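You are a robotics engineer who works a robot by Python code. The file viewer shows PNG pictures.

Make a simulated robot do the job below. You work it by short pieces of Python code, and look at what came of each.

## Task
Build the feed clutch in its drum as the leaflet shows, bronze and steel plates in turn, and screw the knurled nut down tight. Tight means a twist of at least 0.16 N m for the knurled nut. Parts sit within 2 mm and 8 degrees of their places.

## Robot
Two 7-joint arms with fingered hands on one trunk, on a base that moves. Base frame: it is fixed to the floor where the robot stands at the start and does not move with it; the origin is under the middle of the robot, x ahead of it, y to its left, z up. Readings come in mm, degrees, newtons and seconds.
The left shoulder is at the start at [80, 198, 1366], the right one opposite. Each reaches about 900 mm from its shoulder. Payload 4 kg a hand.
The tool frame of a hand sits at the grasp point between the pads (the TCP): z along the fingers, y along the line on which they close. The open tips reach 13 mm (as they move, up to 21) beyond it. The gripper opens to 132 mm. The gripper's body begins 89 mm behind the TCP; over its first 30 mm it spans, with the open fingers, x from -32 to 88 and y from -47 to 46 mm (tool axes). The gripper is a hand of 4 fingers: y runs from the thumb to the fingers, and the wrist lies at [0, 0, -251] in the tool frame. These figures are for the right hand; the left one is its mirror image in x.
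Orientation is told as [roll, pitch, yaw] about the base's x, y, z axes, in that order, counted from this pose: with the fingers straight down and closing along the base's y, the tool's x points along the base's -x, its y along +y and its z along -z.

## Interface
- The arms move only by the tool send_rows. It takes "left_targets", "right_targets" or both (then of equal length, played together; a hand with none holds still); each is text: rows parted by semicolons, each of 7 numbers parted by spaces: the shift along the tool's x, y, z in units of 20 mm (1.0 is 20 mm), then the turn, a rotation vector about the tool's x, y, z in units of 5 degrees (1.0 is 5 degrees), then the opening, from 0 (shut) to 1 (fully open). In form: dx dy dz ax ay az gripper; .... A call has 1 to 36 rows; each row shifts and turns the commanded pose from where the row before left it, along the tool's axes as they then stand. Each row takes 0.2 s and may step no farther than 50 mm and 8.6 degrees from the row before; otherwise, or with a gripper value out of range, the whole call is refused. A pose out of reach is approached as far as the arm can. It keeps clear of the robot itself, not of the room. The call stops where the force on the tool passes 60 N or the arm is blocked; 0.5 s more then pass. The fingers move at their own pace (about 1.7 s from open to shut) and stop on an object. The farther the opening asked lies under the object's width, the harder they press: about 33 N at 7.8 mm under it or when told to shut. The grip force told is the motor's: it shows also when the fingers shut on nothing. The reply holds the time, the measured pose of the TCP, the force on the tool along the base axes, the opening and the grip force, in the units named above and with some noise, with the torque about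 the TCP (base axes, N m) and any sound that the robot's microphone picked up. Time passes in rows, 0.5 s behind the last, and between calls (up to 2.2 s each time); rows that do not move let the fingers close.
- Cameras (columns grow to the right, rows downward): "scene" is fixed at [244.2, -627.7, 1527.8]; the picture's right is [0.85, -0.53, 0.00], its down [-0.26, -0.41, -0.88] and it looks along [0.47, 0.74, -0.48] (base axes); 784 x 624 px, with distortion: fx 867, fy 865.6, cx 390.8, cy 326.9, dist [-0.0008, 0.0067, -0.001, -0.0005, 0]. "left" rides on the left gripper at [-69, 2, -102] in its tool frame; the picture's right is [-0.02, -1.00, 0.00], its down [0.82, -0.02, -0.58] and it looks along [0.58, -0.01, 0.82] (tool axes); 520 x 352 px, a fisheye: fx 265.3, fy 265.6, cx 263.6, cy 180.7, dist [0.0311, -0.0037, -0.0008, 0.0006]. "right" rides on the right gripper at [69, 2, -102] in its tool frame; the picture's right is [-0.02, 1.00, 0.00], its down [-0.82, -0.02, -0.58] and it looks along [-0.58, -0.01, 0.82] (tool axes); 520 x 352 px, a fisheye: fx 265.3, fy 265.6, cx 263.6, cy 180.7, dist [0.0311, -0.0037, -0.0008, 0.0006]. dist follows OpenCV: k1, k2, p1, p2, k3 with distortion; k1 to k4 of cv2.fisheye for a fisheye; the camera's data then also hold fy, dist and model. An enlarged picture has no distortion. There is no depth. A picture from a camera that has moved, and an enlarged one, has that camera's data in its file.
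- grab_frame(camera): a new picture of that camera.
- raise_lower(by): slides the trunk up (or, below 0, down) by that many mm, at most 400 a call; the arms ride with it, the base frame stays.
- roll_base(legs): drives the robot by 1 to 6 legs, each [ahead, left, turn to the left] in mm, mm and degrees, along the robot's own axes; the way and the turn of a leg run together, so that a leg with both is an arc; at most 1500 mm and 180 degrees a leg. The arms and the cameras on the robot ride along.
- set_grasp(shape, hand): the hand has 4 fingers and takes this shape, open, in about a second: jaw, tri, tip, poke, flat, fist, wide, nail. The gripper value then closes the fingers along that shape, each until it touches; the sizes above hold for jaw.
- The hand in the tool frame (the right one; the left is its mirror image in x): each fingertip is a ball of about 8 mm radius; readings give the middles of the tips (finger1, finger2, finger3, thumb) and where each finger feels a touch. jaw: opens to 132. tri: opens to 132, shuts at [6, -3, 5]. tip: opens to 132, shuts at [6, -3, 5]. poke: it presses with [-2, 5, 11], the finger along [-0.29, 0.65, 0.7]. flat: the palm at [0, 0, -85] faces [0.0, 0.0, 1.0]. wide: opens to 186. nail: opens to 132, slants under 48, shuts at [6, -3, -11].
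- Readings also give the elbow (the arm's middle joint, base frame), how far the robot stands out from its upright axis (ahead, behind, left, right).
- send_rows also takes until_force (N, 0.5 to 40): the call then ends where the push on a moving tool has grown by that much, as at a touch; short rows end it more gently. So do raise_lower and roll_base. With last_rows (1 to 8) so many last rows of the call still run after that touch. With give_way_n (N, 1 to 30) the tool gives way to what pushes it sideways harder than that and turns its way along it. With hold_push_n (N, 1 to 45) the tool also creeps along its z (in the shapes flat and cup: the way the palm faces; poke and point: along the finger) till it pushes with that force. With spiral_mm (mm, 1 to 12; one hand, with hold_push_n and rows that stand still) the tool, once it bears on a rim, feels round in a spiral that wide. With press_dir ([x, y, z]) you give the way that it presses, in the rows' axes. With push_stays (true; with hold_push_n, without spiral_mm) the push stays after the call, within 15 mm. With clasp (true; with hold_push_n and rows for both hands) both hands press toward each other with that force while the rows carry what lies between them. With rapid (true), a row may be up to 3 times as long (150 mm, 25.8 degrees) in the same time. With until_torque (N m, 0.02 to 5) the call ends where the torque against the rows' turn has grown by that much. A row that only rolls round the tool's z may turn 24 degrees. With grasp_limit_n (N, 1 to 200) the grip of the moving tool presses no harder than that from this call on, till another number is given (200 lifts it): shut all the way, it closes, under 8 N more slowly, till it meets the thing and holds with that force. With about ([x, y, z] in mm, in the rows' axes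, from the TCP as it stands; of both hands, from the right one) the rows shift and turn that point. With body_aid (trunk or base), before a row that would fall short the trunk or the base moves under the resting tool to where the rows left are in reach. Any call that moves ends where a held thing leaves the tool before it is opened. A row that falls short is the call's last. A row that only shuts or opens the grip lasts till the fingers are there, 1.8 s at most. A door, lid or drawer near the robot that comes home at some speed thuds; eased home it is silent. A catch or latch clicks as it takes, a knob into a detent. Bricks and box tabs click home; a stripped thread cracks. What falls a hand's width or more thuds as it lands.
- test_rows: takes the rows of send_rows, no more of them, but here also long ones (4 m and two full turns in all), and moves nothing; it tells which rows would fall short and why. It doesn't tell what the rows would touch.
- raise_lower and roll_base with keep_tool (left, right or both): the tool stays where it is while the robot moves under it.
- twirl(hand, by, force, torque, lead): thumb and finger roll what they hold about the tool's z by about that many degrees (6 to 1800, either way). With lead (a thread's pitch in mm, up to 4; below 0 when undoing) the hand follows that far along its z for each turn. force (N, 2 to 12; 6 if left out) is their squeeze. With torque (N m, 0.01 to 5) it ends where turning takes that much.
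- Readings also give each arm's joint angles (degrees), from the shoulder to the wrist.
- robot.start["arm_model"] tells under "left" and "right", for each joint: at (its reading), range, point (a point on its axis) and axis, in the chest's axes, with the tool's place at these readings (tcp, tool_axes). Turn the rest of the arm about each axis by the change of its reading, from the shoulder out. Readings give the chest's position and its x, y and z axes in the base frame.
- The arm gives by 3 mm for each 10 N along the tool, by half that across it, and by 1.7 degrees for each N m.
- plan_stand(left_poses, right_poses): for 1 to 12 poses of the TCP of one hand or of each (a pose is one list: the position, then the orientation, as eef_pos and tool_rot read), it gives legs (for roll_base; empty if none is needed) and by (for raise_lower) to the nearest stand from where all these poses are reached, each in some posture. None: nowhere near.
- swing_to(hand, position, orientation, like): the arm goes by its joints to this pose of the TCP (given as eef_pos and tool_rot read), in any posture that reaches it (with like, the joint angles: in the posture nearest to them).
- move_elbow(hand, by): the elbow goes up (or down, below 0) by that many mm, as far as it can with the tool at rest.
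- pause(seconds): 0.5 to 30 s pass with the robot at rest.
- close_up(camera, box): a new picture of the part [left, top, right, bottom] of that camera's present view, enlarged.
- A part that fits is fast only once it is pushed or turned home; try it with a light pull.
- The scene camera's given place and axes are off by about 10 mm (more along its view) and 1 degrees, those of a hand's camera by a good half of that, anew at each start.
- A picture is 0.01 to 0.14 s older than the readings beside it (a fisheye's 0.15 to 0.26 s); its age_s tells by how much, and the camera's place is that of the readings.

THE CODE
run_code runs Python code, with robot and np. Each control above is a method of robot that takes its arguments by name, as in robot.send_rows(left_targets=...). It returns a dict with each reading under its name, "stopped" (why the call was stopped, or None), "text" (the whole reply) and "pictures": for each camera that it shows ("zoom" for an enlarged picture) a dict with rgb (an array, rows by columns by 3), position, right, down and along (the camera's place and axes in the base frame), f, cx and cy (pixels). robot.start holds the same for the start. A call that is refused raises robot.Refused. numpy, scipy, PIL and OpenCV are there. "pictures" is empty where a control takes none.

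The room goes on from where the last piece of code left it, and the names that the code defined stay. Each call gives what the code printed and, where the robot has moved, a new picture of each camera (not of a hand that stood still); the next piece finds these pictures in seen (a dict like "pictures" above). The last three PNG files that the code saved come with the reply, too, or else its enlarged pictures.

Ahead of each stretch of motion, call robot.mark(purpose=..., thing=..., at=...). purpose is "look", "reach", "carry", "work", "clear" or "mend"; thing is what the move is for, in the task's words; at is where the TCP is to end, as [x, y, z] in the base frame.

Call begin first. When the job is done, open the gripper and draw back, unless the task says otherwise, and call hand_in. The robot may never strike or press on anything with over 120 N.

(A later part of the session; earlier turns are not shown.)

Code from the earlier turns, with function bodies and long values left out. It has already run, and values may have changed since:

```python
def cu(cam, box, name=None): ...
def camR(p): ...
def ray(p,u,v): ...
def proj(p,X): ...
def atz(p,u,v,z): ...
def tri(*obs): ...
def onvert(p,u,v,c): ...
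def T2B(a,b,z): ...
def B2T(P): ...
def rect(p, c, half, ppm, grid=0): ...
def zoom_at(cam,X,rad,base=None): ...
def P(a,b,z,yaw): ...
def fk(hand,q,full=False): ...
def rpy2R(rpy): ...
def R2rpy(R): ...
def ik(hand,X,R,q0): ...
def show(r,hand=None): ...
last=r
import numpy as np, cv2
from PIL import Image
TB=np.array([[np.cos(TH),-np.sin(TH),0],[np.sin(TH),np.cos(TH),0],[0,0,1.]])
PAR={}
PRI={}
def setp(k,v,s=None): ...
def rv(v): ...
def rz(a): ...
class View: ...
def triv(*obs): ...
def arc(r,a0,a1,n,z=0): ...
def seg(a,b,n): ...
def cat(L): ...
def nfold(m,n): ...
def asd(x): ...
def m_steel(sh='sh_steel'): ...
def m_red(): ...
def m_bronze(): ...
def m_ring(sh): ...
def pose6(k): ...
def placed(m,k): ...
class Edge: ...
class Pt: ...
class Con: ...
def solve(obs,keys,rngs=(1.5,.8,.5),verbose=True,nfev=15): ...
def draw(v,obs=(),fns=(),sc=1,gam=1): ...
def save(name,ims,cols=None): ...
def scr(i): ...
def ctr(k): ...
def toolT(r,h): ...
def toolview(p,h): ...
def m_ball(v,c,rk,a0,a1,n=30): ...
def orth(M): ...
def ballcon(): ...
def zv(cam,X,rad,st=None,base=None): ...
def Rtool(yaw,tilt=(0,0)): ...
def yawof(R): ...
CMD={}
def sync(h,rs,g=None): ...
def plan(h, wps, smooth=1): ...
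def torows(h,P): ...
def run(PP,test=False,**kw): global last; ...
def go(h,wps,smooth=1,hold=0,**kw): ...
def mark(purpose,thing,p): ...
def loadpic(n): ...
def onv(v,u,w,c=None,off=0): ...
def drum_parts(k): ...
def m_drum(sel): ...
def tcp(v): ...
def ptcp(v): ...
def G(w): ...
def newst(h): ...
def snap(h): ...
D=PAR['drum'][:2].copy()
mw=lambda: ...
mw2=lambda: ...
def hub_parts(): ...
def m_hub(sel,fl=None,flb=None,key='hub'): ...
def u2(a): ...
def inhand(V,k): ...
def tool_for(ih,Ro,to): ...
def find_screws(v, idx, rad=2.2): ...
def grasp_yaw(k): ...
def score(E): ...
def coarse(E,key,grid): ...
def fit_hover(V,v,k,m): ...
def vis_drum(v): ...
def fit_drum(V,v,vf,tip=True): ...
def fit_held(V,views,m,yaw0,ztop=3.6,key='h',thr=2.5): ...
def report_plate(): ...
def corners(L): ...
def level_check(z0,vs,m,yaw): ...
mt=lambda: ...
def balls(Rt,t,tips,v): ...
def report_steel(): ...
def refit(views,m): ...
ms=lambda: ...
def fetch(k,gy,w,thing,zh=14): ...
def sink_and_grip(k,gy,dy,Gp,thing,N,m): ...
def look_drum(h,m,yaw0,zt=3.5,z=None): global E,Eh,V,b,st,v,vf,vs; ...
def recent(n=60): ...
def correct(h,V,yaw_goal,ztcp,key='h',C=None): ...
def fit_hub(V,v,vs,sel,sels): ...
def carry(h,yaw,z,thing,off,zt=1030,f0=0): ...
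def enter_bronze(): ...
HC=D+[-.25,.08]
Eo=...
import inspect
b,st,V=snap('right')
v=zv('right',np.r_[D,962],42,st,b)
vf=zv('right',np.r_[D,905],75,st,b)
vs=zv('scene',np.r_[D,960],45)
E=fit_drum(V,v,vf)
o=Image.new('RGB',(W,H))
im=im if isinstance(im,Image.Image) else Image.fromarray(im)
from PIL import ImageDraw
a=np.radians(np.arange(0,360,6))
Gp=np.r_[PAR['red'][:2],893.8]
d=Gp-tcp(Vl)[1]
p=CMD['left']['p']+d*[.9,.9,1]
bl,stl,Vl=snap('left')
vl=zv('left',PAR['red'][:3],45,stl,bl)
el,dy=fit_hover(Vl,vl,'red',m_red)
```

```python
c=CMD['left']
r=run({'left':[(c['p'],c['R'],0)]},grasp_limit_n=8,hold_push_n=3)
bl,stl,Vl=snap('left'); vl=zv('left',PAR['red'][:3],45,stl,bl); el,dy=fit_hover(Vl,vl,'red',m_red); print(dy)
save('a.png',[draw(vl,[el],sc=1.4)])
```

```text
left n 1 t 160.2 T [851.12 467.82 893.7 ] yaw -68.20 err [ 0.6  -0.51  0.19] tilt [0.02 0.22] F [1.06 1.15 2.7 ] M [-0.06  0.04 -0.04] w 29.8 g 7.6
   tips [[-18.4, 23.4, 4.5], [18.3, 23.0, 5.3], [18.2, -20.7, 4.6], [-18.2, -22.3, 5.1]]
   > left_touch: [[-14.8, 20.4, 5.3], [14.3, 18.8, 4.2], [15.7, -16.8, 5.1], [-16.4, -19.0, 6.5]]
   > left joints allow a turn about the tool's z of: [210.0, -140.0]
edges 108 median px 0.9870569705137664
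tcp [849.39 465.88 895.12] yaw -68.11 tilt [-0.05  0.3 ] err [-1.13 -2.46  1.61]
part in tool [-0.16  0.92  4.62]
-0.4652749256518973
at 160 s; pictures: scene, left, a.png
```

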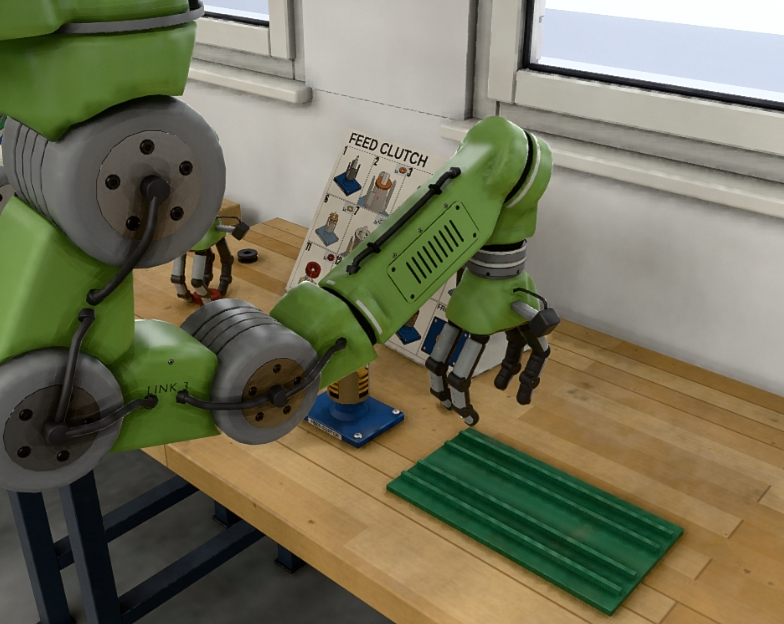

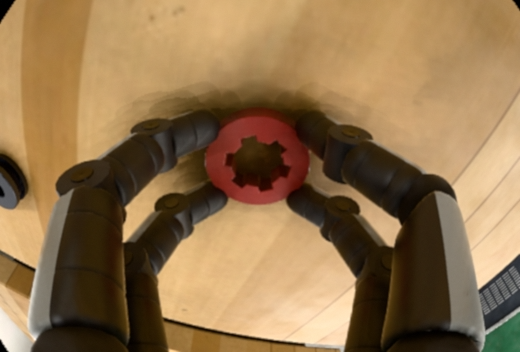

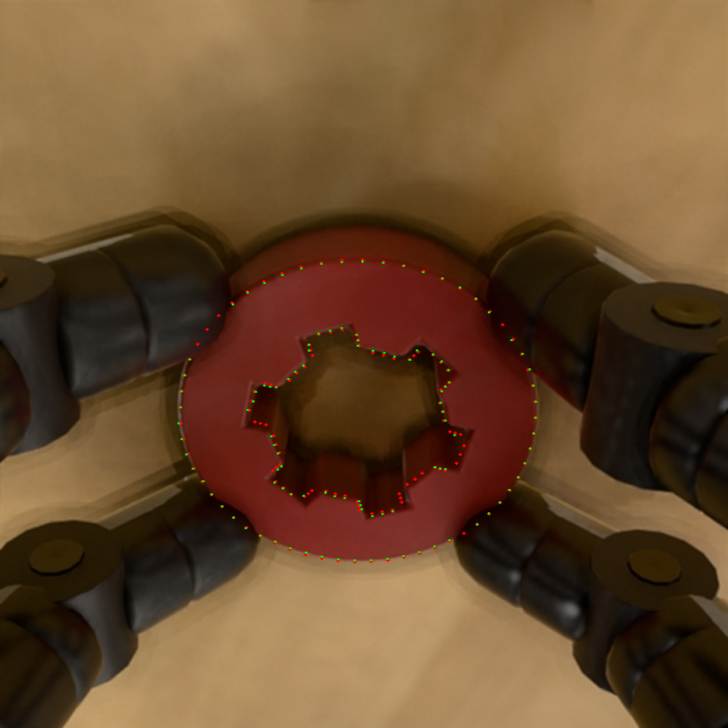

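```python
p0=CMD['left']['p'].copy(); mark('carry','red splined ring',np.r_[D,993])
r=go('left',[(p0+[0,0,4],None,None,2),(p0+[0,0,16],None,None,6)],smooth=0,hold=1)
bl,stl,Vl=snap('left'); t=tcp(Vl)[1]; vl=zv('left',t-[0,0,5],40,stl,bl)
Eh=fit_held(Vl,[vl],m_red,6.1,4.7); print(inhand(Vl,'h'))
save('a.png',[draw(vl,Eh,sc=1.4)])
```

```text
left n 5 t 161.4 T [850.87 466.96 910.2 ] yaw -68.10 err [ 0.35 -1.38  0.69] tilt [0.11 0.26] F [ 0.26  0.55 -0.8 ] M [-0.03 -0.04  0.01] w 29.5 g 8.2
   tips [[-18.4, 23.4, 4.5], [17.9, 22.4, 4.8], [18.2, -20.7, 4.6], [-18.2, -22.3, 5.1]]
   > left_touch: [[-15.2, 19.7, 4.4], [13.8, 18.9, 5.5], [15.1, -17.0, 5.1], [-16.1, -17.4, 4.5]]
   > left joints allow a turn about the tool's z of: [210.0, -140.0]
held fit [(124, 1.02)] pose [850.85 467.72 905.29   9.79  -0.58  -1.21] +- [0.07 0.14 0.26 0.32 0.37 0.38] offset [ 98.15 437.55] top under tcp 4.09
(array([[-0.21,  0.98,  0.02],
       [ 0.98,  0.21, -0.01],
       [-0.02,  0.02, -1.  ]]), array([-0.58,  0.6 ,  4.09]))
at 161 s; pictures: scene, left, a.png
```

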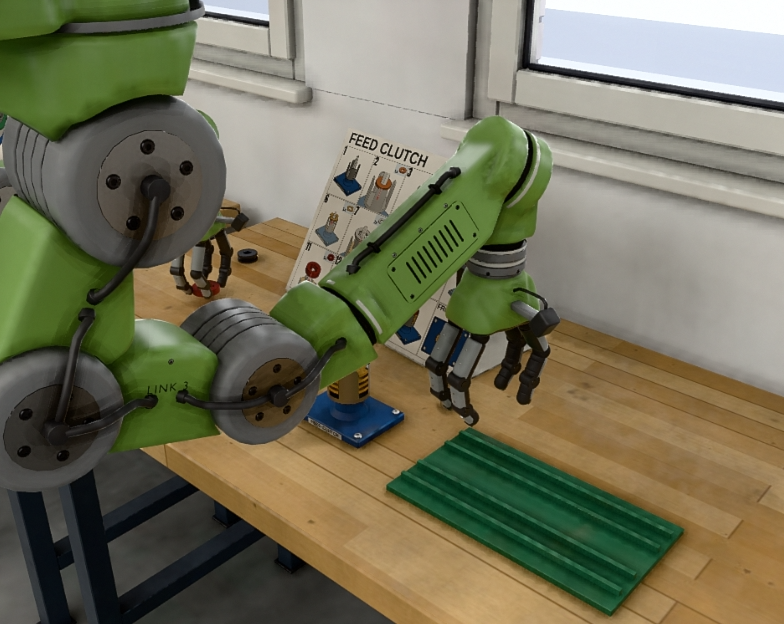

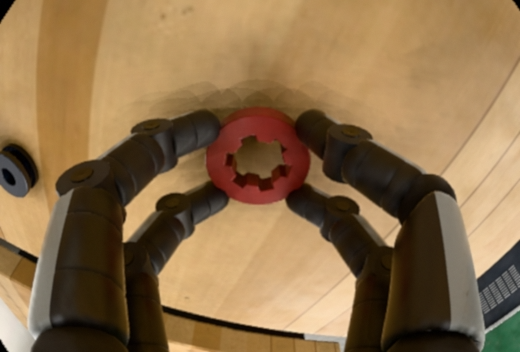

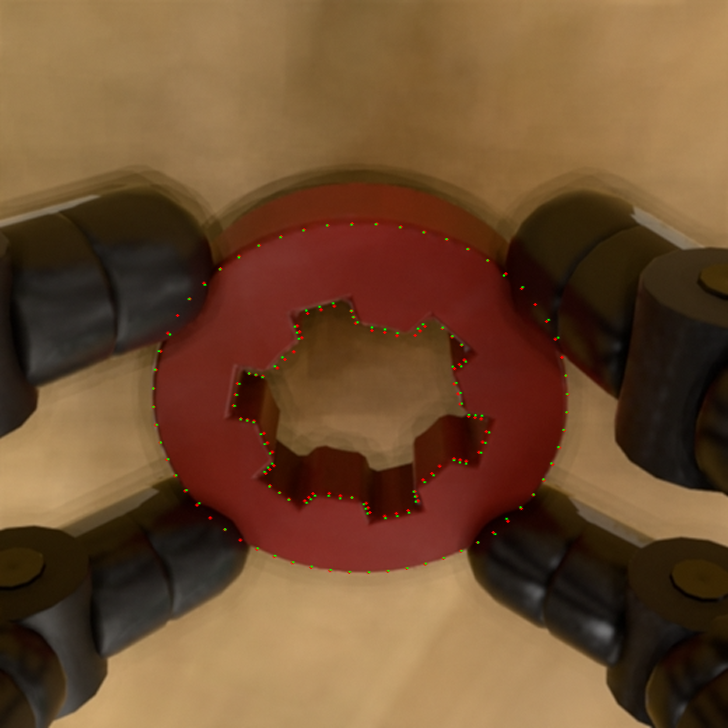

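```python
h='left'; p0=CMD[h]['p'].copy(); y0=yawof(CMD[h]['R']); yaw=-49.1+.4; off=np.array([-1.2,-1.0,0]); d=D-p0[:2]; u=d/np.linalg.norm(d)
w=[(p0+np.r_[u*18,40],None,None,25),(np.r_[D-u*80,1026],y0+(yaw-y0)*.8,None,44),(np.r_[D-u*8,1032]-off,yaw,None,30),(np.r_[D,1024]-off,yaw,None,12),(np.r_[D,1022]-off,yaw,None,12)]
mark('carry','red splined ring',np.r_[D,1022]); r=go(h,w,hold=2)
def look_drum2(h,m,yaw0,zt=4.1,other='right',rad=42):
    global b,st,V,v,vf,vs,E,Eh,Vo,Eo
    b,st,V=snap(h); z=CMD[h]['p'][2]-3
    v=zv(h,np.r_[D,min(z,990)],rad+max(0,z-990)*.5,st,b); vf=zv(h,np.r_[D,905],75,st,b)
    E=fit_drum(V,v,vf); Eh=fit_held(V,[v],m,yaw0,zt)
    bo,sto,Vo=snap(other); vs=zv(other,np.r_[D,z-15],50,sto,bo)
    save('a.png',[draw(v,E+Eh,sc=1.4),draw(vs,[],sc=1.4)])
look_drum2('left',m_red,28.8)
```

```text
left n 19 t 166.4 T [ 748.8    30.07 1018.8 ] yaw -49.50 err [-5.1 -1.1 -3.2] tilt [-0.18  0.37] F [-0.33  1.03 -0.7 ] M [0. 0. 0.] w 29.3 g 8.1
   tips [[-18.4, 23.4, 4.5], [17.9, 22.4, 4.8], [17.6, -19.7, 4.5], [-17.5, -21.9, 4.7]]
   > left_mean force: [0.06, -0.07, -0.92]
   > left_touch: [[-14.9, 19.7, 4.8], [14.5, 19.2, 4.4], [15.1, -16.1, 5.3], [-15.8, -16.7, 4.6]]
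   > right_mean force: [-0.08, 0.19, 0.0]
   > left joints allow a turn about the tool's z of: [310.0, -50.0]
drum fit [(42, 0.28), (34, 0.36), (10, 0.65)]
tcp [ 747.82   29.54 1017.49] yaw -49.52 tilt [-0.32  0.47] err [-6.08 -1.63 -4.51]
held fit [(120, 0.87)] pose [ 749.1    29.54 1013.63   28.39    0.01    0.03] +- [0.13 0.15 0.31 0.34 0.5  0.49] offset [-3.6  -0.64] top under tcp 3.87
at 166 s; pictures: scene, left, a.png
```

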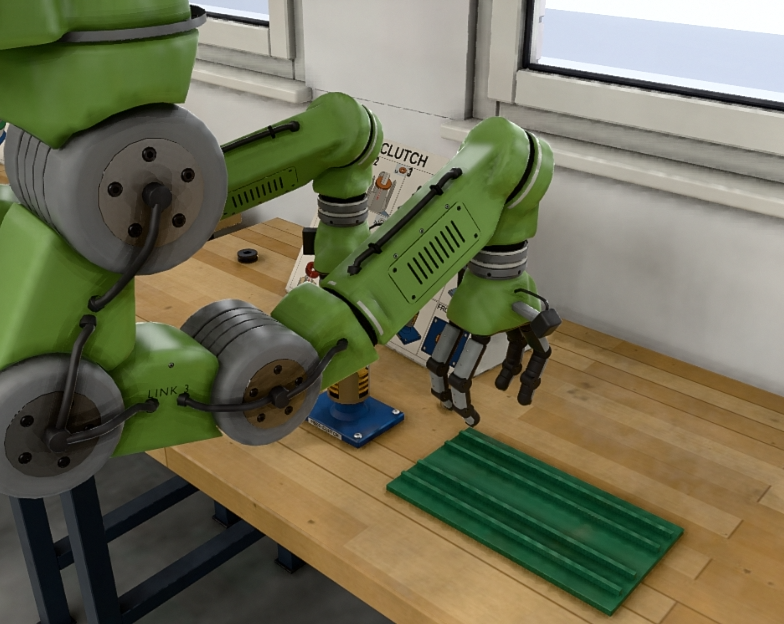

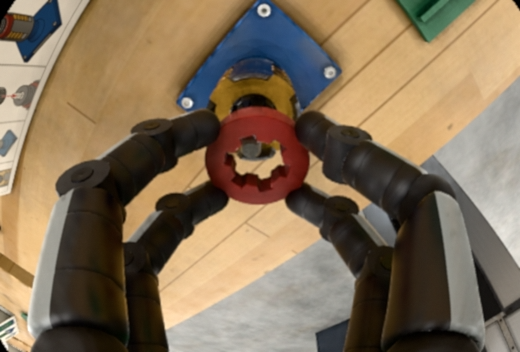

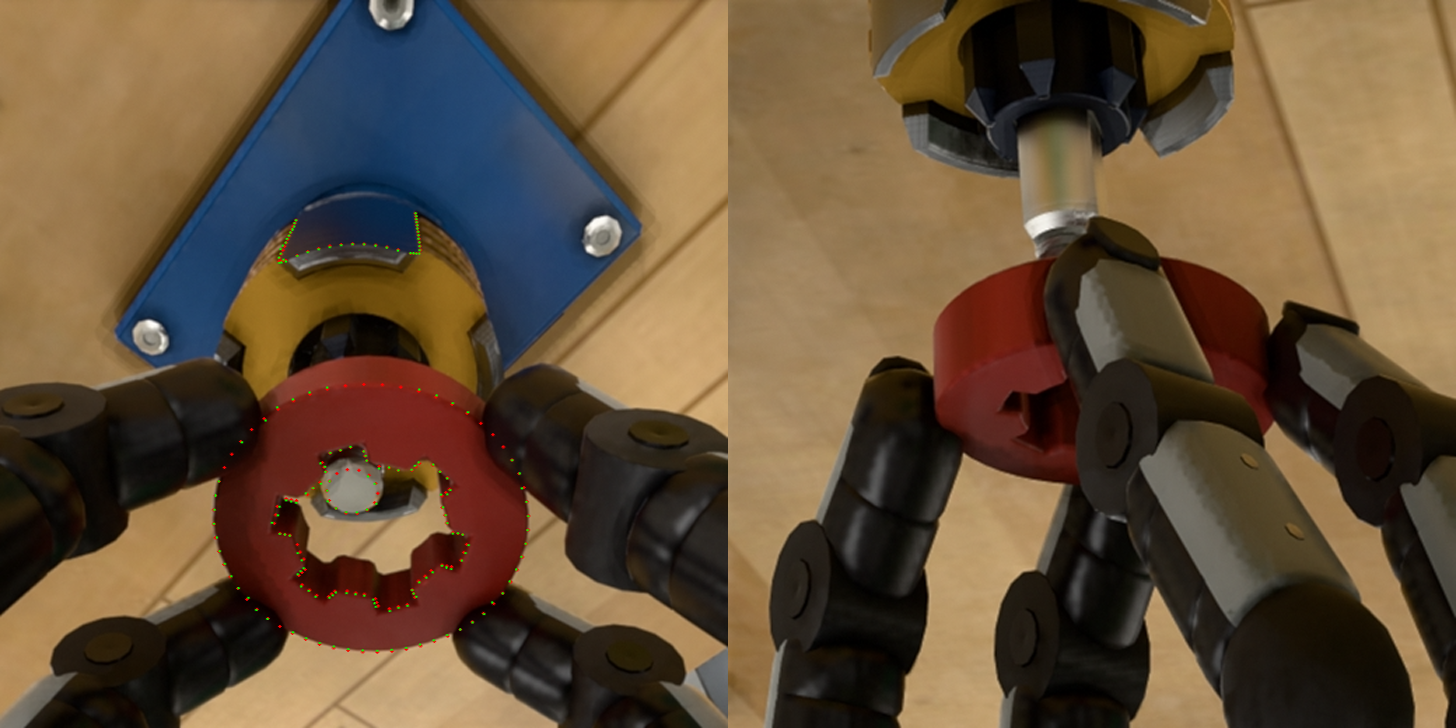

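```python
pn,Rn=correct('left',V,28.8,991.3,C=HC); print(pn-CMD['left']['p'])
mark('carry','red splined ring',np.r_[HC,991.3])
p0=CMD['left']['p']
r=go('left',[(np.r_[pn[:2],p0[2]-7],Rn,None,5),(pn+[0,0,3],None,None,6),(pn,None,None,3)],smooth=0,until_force=3,hold=2); assert not r['stopped']
look_drum2('left',m_red,28.8); print('from hub',PAR['h'][:2]-HC)
```

```text
[  3.35   0.71 -26.19]
left n 8 t 168.6 T [752.2  31.8 991.3] yaw -49.00 err [-5.05 -0.08 -4.51] tilt [-0.25  0.44] F [ 0.37  0.21 -1.4 ] M [-0.02 -0.04  0.03] w 29.8 g 8.8
   tips [[-18.1, 23.8, 4.2], [17.9, 22.4, 4.8], [17.6, -19.7, 4.5], [-17.5, -21.9, 4.7]]
   > left_mean force: [-0.04, 0.2, -1.52]
   > left_touch: [[-15.4, 20.3, 4.0], [13.6, 19.7, 4.8], [15.0, -16.1, 5.5], [-17.2, -17.4, 4.8]]
   > right_mean force: [-0.33, 0.0, -0.04]
   > left joints allow a turn about the tool's z of: [310.0, -50.0]
drum fit [(41, 0.46), (39, 0.71), (13, 0.13)]
tcp [751.44  30.66 991.97] yaw -48.87 tilt [-0.37  0.52] err [-5.82 -1.22 -3.83]
held fit [(113, 0.95)] pose [752.79  30.57 988.43  28.61  -0.39  -0.9 ] +- [0.13 0.14 0.29 0.31 0.41 0.42] offset [0.09 0.4 ] top under tcp 3.54
from hub [0.34 0.32]
at 169 s; pictures: scene, left, a.png
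```

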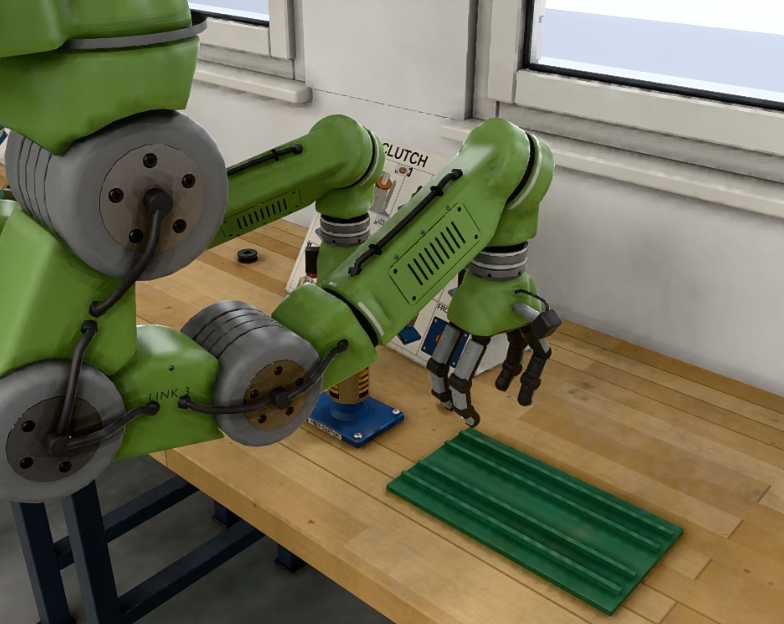

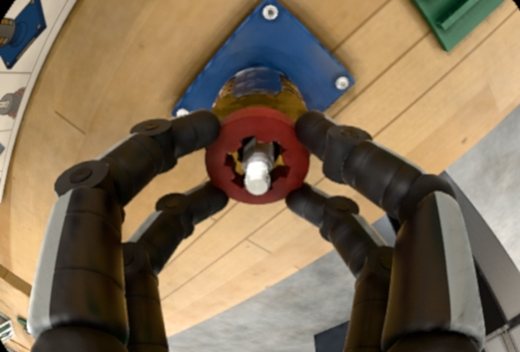

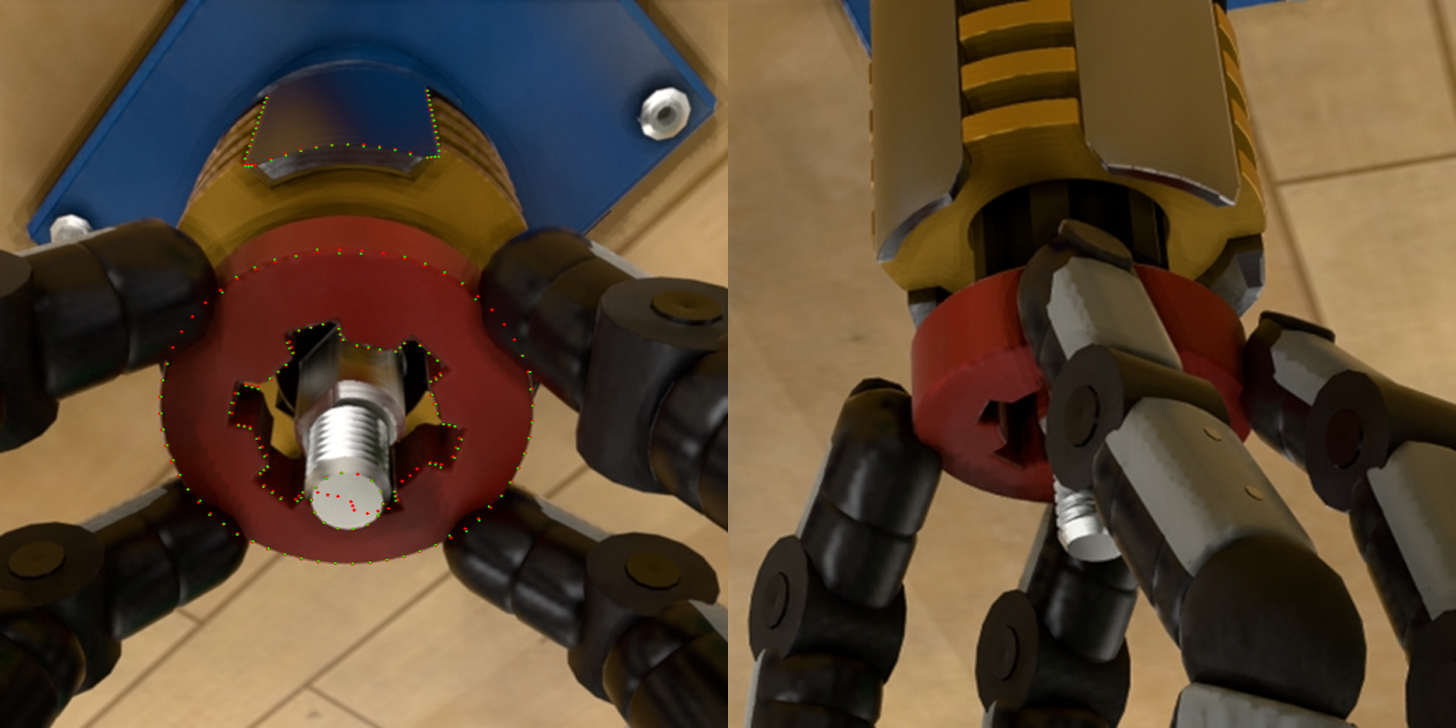

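```python
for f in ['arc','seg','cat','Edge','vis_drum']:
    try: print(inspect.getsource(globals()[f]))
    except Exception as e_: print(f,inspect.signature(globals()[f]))
x=m_red(); print(type(x), [np.shape(k) for k in x] if isinstance(x,tuple) else np.shape(x))
x=arc(10,0,0,90,5) if False else None
bo,sto,Vo=snap('right'); vo=zv('right',np.r_[D,968],50,sto,bo); vof=zv('right',np.r_[D,905],75,sto,bo)
Eo=fit_drum(Vo,vo,vof)
def ov(v,curves,sc=1.6,gam=.8,obs=()):
    im=draw(v,list(obs),sc=sc,gam=gam); im=im if isinstance(im,Image.Image) else Image.fromarray(im); d=ImageDraw.Draw(im)
    for X,col in curves:
        for u_,v_ in (v.proj(X)+.5)*sc-.5: d.ellipse([u_-.8,v_-.8,u_+.8,v_+.8],fill=col)
    return im
def circ(c,r,z,n=72):
    a=np.linspace(0,2*np.pi,n,endpoint=False); return np.c_[c[0]+r*np.cos(a),c[1]+r*np.sin(a),np.full(n,z)]
hh=PAR['h']; ov(vo,[(circ(hh,23.4,hh[2]),'lime'),(circ(hh,23.4,hh[2]-10.8),'cyan')],sc=2,obs=Eo).save('d.png')
```

```text
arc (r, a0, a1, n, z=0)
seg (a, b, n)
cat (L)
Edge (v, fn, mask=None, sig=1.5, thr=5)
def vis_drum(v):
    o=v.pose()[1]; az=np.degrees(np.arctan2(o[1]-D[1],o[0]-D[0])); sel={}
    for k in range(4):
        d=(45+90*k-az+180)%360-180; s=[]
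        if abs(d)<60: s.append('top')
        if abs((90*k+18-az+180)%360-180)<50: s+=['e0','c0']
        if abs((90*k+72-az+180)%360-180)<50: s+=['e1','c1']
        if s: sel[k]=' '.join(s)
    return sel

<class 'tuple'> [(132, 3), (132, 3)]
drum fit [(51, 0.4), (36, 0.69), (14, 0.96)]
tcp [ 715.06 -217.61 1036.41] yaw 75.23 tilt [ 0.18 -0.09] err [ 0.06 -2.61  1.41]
at 169 s; pictures: d.png
```

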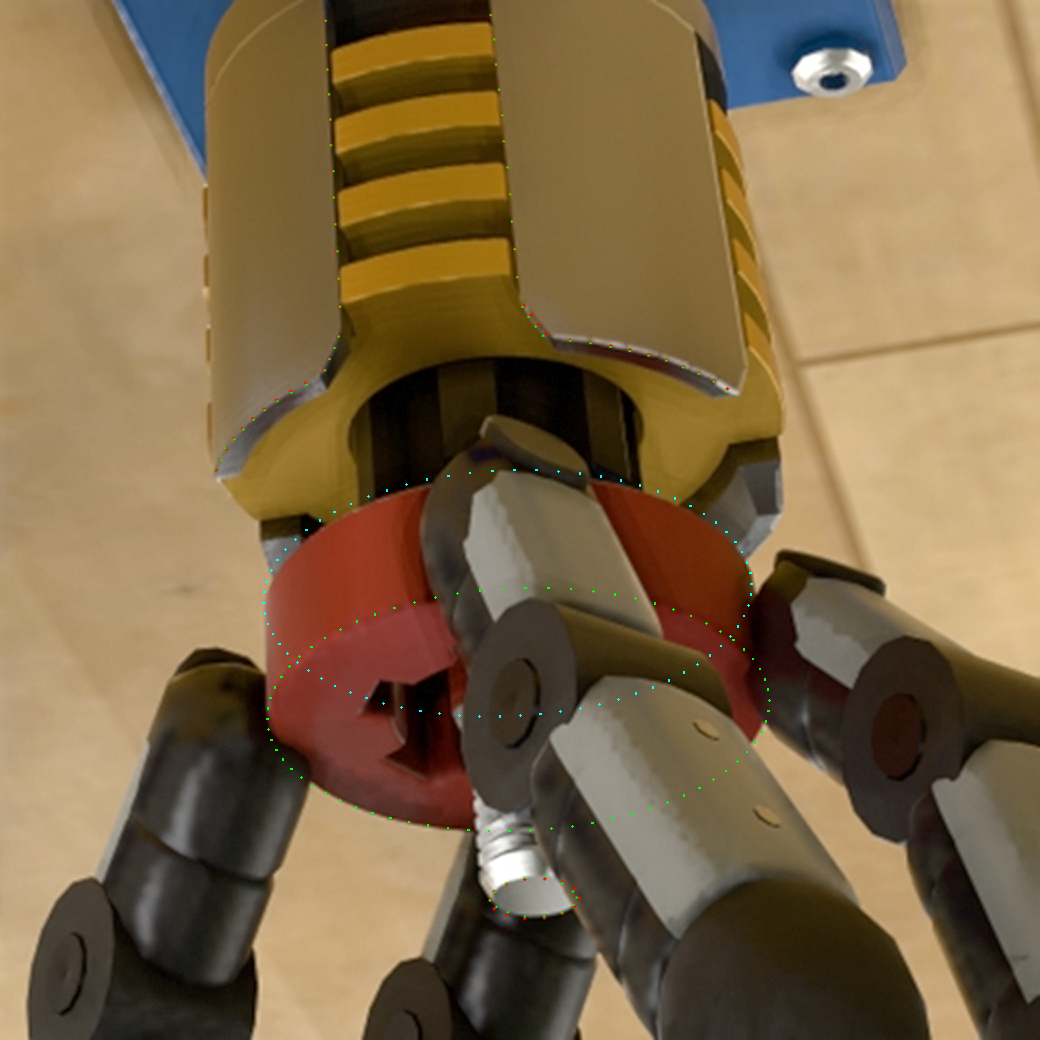

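```python
p=CMD['left']['p']-[.25,.25,0]; dz=tcp(V)[1][2]-979.5
mark('carry','red splined ring',np.r_[HC,979.5])
r=go('left',[(p-[0,0,2],None,None,2),(p-[0,0,7],None,None,1.0),(p-[0,0,dz],None,None,1.4)],smooth=0,until_force=2.5,hold=1)
look_drum2('left',m_red,28.8); print('from hub',PAR['h'][:2]-HC)
```

```text
left n 12 t 170.4 T [752.22  31.48 988.4 ] yaw -49.00 err [-4.78 -0.15  5.07] tilt [-0.25  0.44] F [-0.75  0.63  0.5 ] M [-0.01  0.    0.02] w 29.7 g 8.1
   tips [[-17.9, 24.0, 4.5], [17.9, 22.4, 4.8], [17.6, -19.7, 4.5], [-17.5, -21.9, 4.7]]
STOPPED: stopped in row 6 (left hand): the force on the tool changed by as much as was asked; the commanded pose now lies on the row's line, as far along as the tool got
   > left_touch: [[-14.8, 20.1, 5.4], [14.1, 19.6, 5.3], [15.6, -16.1, 4.9], [-16.2, -17.2, 5.0]]
   > left joints allow a turn about the tool's z of: [310.0, -50.0]
   > stopped in row 6 (left hand): the force on the tool changed by as much as was asked; the commanded pose now lies on the row's line, as far along as the tool got
drum fit [(42, 0.51), (33, 0.65), (13, 0.18)]
tcp [751.4   30.87 988.81] yaw -48.98 tilt [-0.33  0.47] err [-5.6  -0.76  5.48]
held fit [(107, 0.8)] pose [752.51  31.03 984.85  28.84  -1.01  -0.65] +- [0.11 0.12 0.25 0.29 0.38 0.38] offset [-0.19  0.85] top under tcp 3.97
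from hub [0.06 0.77]
at 170 s; pictures: scene, left, a.png
```

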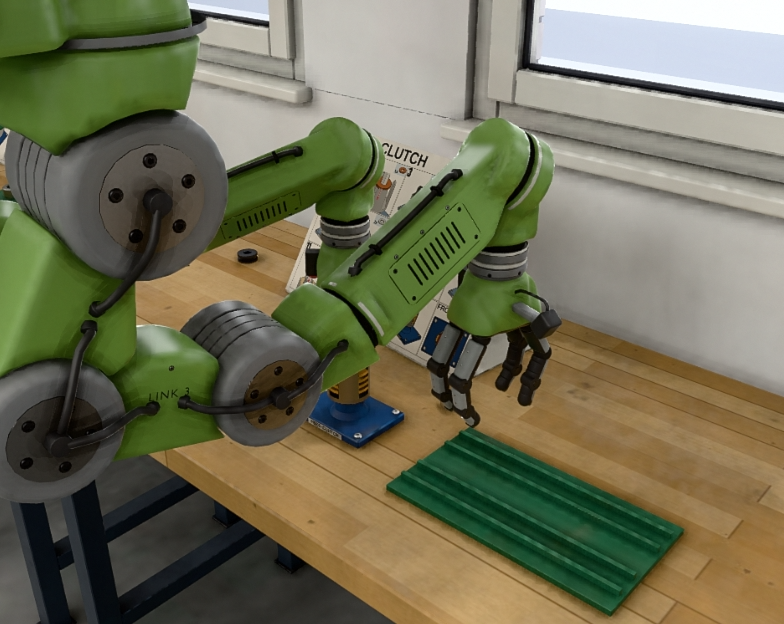

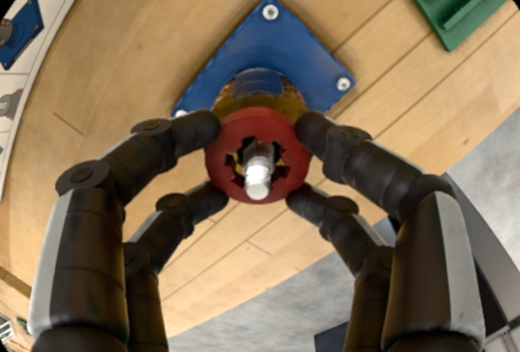

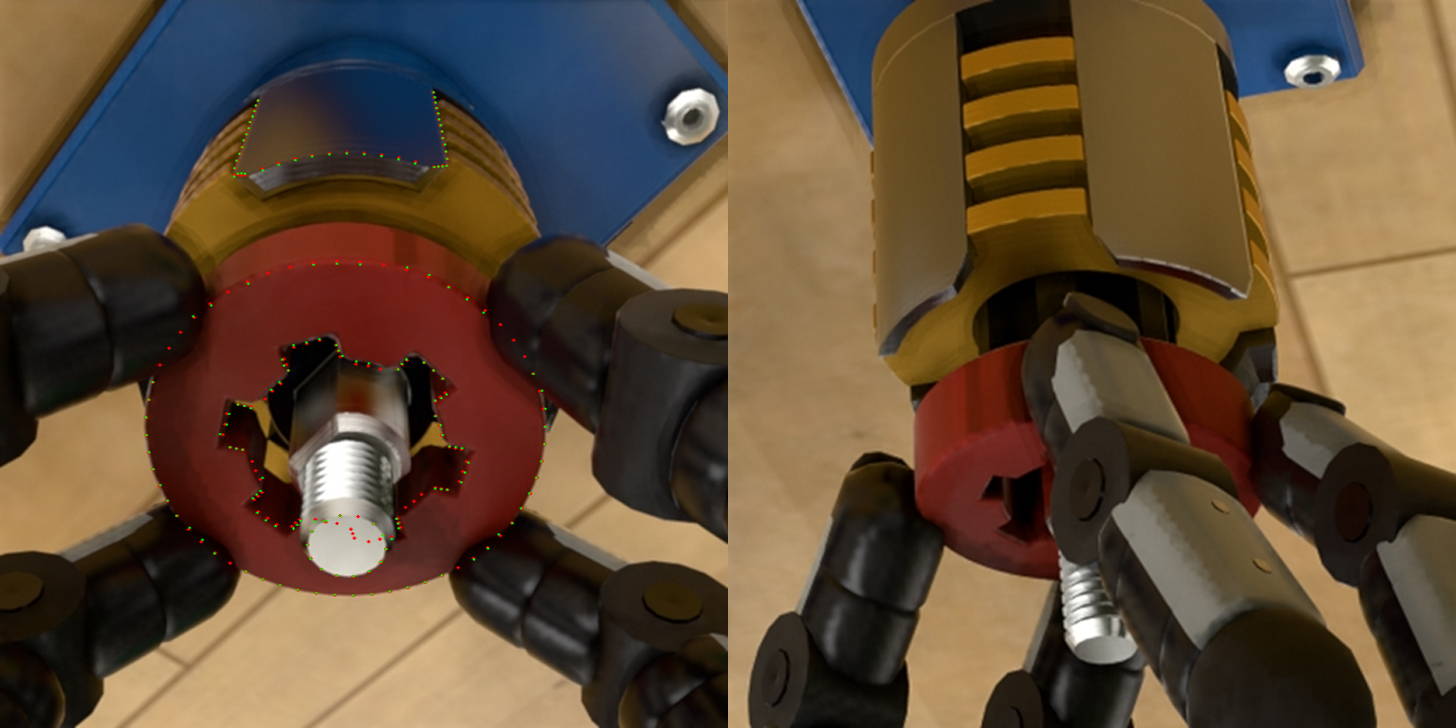

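```python
CMD['left']['p'][2]=992.6
p=CMD['left']['p']-[0.05,.75,-.2]
r=go('left',[(p,None,None,1),(p,None,None,1),(p-[0,0,5],None,None,1.0),(p-[0,0,9.5],None,None,1.5)],smooth=0,until_force=2.5,hold=1)
look_drum2('left',m_red,28.8); print('from hub',PAR['h'][:2]-HC)
```

```text
left n 11 t 173.2 T [751.61  31.55 980.8 ] yaw -48.90 err [-5.34  0.67 -2.5 ] tilt [-0.18  0.51] F [ 0.82  0.7  -0.6 ] M [-0.06  0.01  0.03] w 29.9 g 7.5
   tips [[-17.9, 24.0, 4.5], [17.9, 22.4, 4.8], [17.6, -19.7, 4.5], [-19.7, -21.4, 5.9]]
STOPPED: stopped in row 11 (left hand): the force on the tool changed by as much as was asked; the commanded pose now lies on the row's line, as far along as the tool got
   > left_touch: [[-14.8, 19.7, 5.3], [15.1, 18.5, 4.7], [14.8, -16.1, 4.7], [-16.3, -18.5, 6.5]]
   > left joints allow a turn about the tool's z of: [310.0, -60.0]
   > stopped in row 11 (left hand): the force on the tool changed by as much as was asked; the commanded pose now lies on the row's line, as far along as the tool got
drum fit [(40, 0.45), (33, 0.72), (13, 0.33)]
tcp [751.09  30.23 980.84] yaw -48.83 tilt [-0.35  0.56] err [-5.86 -0.65 -2.46]
held fit [(110, 0.75)] pose [752.9   30.   977.77  28.63  -1.49  -0.52] +- [0.11 0.14 0.28 0.28 0.41 0.4 ] offset [ 0.2  -0.17] top under tcp 3.08
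from hub [ 0.45 -0.25]
at 173 s; pictures: scene, left, a.png
```

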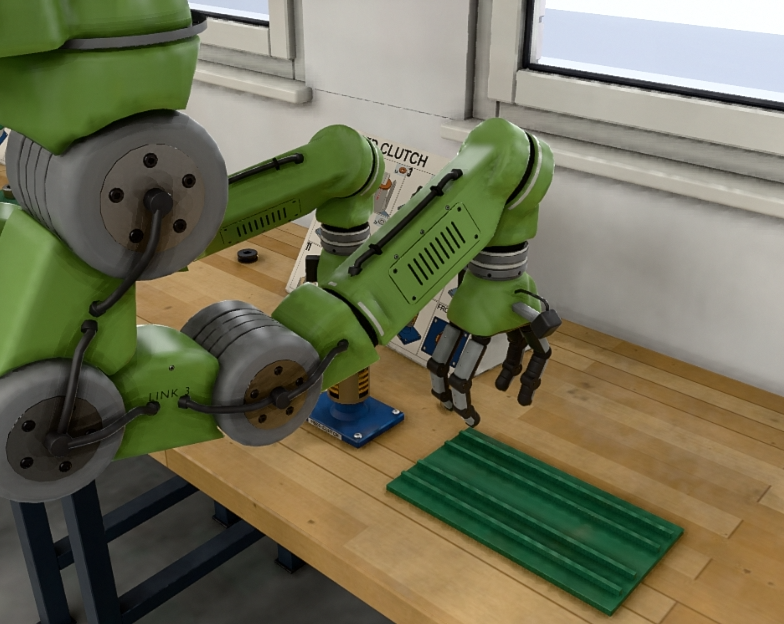

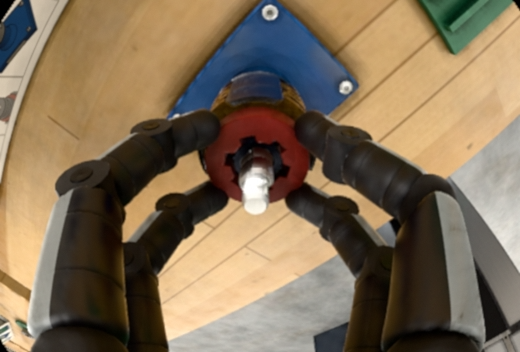

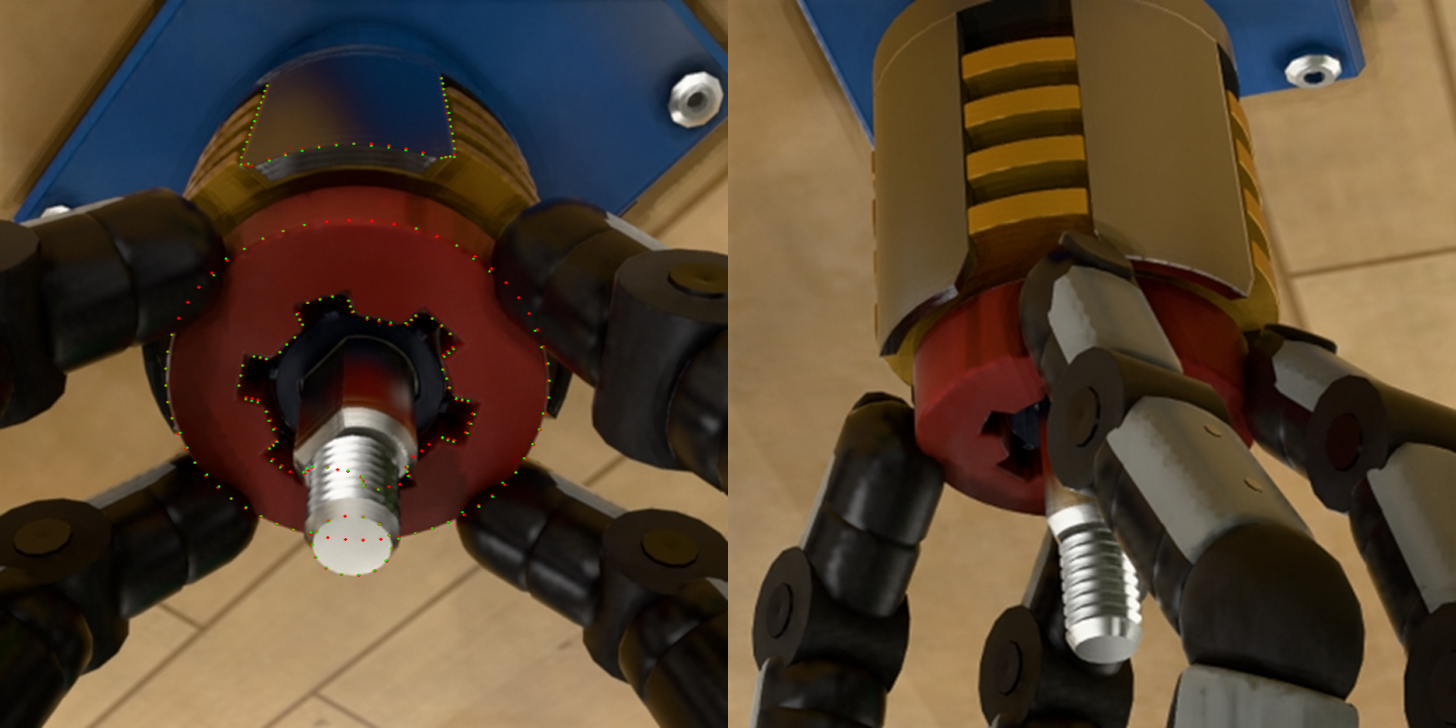

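```python
c=CMD['left']; mark('clear','red splined ring',np.r_[D,982])
r=run({'left':[(c['p']+[0,0,.8],c['R'],G(42)),(c['p']+[0,0,1],c['R'],G(50)),(c['p']+[0,0,1],c['R'],G(50))]})
b,st,V=snap('left'); v=zv('left',np.r_[D,975],42,st,b); vf=zv('left',np.r_[D,905],75,st,b); E=fit_drum(V,v,vf)
setp('q',[D[0],D[1],972.7,28.7,0,0]); PRI['q']=(PAR['q'].copy(),np.array([.4,.4,5,2,3,3]))
e=Edge(v,placed(m_red,'q'),thr=2.0); coarse([e],'q',{2:np.arange(-3,6.1,.25)}); _=solve([e],['q'],rngs=(.6,.4),verbose=False); print(PAR['q'],len(e.idx))
bo,sto,Vo=snap('right'); vo=zv('right',np.r_[D,968],50,sto,bo); vof=zv('right',np.r_[D,905],75,sto,bo); Eo=fit_drum(Vo,vo,vof)
hh=PAR['q']; save('a.png',[draw(v,[e],sc=1.4),ov(vo,[(circ(hh,23.4,hh[2]),'lime'),(circ(hh,23.4,hh[2]-11),'cyan')],sc=1.4)])
```

```text
left n 3 t 174.9 T [751.93  31.56 981.1 ] yaw -49.00 err [-5.02  0.68 -3.2 ] tilt [-0.19  0.37] F [ 0.03  0.1  -0.7 ] M [-0.02 -0.02  0.  ] w 49.2 g 0.2
   tips [[-18.1, 33.0, 5.6], [18.6, 33.1, 5.3], [17.7, -32.9, 4.8], [-19.0, -32.3, 5.6]]
   > left joints allow a turn about the tool's z of: [310.0, -60.0]
drum fit [(41, 0.66), (28, 0.69), (14, 0.22)]
tcp [751.13  30.44 981.75] yaw -48.98 tilt [-0.33  0.53] err [-5.82 -0.44 -2.55]
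[752.97  29.65 973.14  29.48  -0.92  -0.27] 119
drum fit [(43, 0.4), (34, 0.46), (14, 0.36)]
tcp [ 714.99 -217.54 1036.78] yaw 75.18 tilt [ 0.09 -0.13] err [-0.01 -2.54  1.78]
Traceback (most recent call last):
  File "code117", line 7, in <module>
    hh=PAR['q']; save('a.png',[draw(v,[e],sc=1.4),ov(vo,[(circ(hh,23.4,hh[2]),'lime'),(circ(hh,23.4,hh[2]-11),'cyan')],sc=1.4)])
                 ~~~~^^^^^^^^^^^^^^^^^^^^^^^^^^^^^^^^^^^^^^^^^^^^^^^^^^^^^^^^^^^^^^^^^^^^^^^^^^^^^^^^^^^^^^^^^^^^^^^^^^^^^^^^^^^
AttributeError: 'Image' object has no attribute 'shape'. Did you mean: 'save'?
at 175 s; pictures: scene, left, 520_zoom.png, 522_zoom.png, 523_zoom.png
```

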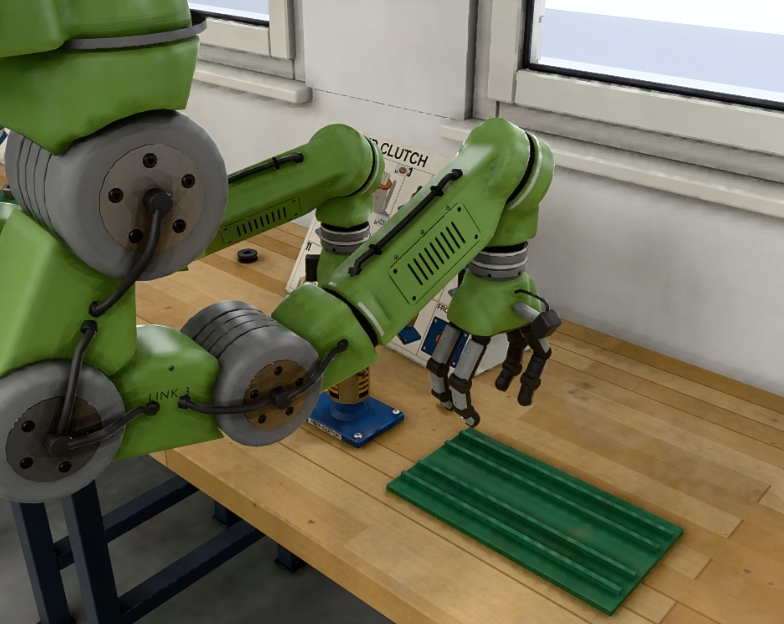

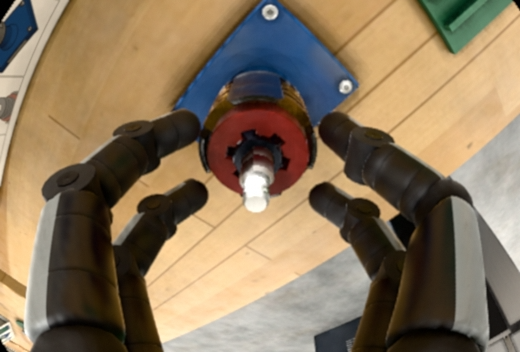

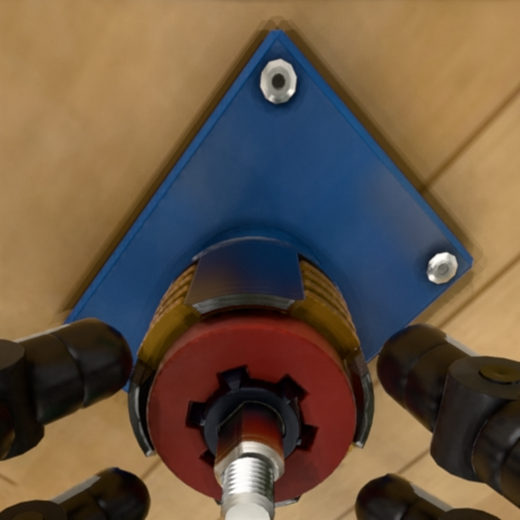

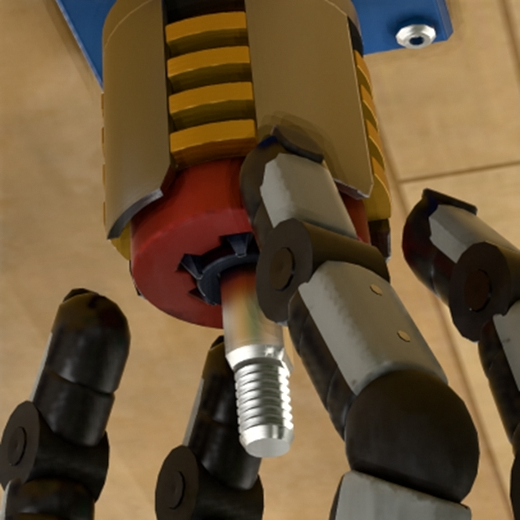

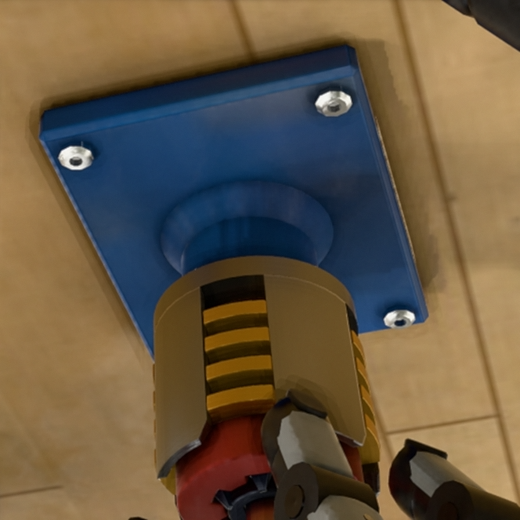

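```python
def ov(v,curves,sc=1.4,gam=.8,obs=()):
    im=Image.fromarray(draw(v,list(obs),sc=sc,gam=gam)); d=ImageDraw.Draw(im)
    for X,col in curves:
        for u_,v_ in (v.proj(X)+.5)*sc-.5: d.ellipse([u_-.8,v_-.8,u_+.8,v_+.8],fill=col)
    return np.array(im)
save('a.png',[draw(v,[e],sc=1.4),ov(vo,[(circ(hh,23.4,hh[2]),'lime'),(circ(hh,23.4,hh[2]-11),'cyan')],sc=1.4)])
def P6(p,yaw): return [float(x) for x in TB@np.array(p,float)]+[0,0,float(yaw+16)]
for yl in (-60,-120,0):
    r_=robot.plan_stand(left_poses=[P6([1009,544,894],yl),P6([1009,544,940],yl),P6([752.7,30,990],-45),P6([752.7,30,1035],-45)],right_poses=[P6([870,-53,894],60),P6([752.7,30,1000],0),P6([752.7,30,1035],0)])
    print(yl,r_['text'][:600])
Vs=View(robot.grab_frame(camera='scene')['pictures']['scene'],'scene',None)
print([m for m in dir(Vs) if not m.startswith('_')])
print(last['text'])
```

```text
-60 legs: [[150.0, 300.0, 0.0], [0.0, 0.0, -30.0]]
by: 0.0
-120 legs: [[150.0, 300.0, 0.0], [0.0, 0.0, -30.0]]
by: 0.0
0 legs: [[150.0, 300.0, 0.0], [0.0, 0.0, -30.0]]
by: 0.0
['R', 'atz', 'cam', 'g', 'o', 'p', 'pose', 'ppm', 'proj', 'ray', 'rect', 'rgb', 'st']
t: 174.9
left_eef_pos: [714.1, 237.6, 981.1]
left_tool_rot: [0.1, 0.4, -33.0]
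left_contact_force: [0.0, 0.1, -0.7]
left_moment: [-0.01, -0.02, 0.0]
left_gripper_width: 49.2
left_grasp_force: 0.2
left_shape: jaw
left_fingertips: [[-18.1, 33.0, 5.6], [18.6, 33.1, 5.3], [17.7, -32.9, 4.8], [-19.0, -32.3, 5.6]]
left_joint angles: [-27.0, -8.6, 84.4, 30.6, 50.6, -135.8, 119.2]
left_elbow: [417.0, 296.6, 1181.0]
right_eef_pos: [747.2, -10.8, 1037.0]
right_tool_rot: [-0.2, 0.0, 91.3]
right_contact_force: [-0.9, -0.4, -0.4]
right_moment: [0.0, 0.0, -0.01]
right_gripper_width: 53.9
right_grasp_force: 0.1
right_shape: tip
right_fingertips: [[17.6, 35.2, 6.4], [-17.7, 34.6, 4.7], [-18.3, -35.1, 4.5], [19.5, -36.5, 6.1]]
right_joint angles: [8.6, -30.2, 96.4, 52.4, 75.3, -165.0, -99.0]
right_elbow: [464.6, -47.3, 1172.1]
left joints allow a turn about the tool's z of: [310.0, -60.0]
trunk travel left (down, up): [-764.0, 76.0]
robot x, y, heading: [249.6, 113.5, 15.5]
stands out: [555.0, 275.0, 288.0, 347.0]
chest position: [250.9, 113.1, 1354.3]
chest axes: [[0.9632, 0.2687, -0.0019], [-0.2687, 0.9632, 0.0006], [0.002, -0.0001, 1.0]]
at 175 s; pictures: scene, a.png
```

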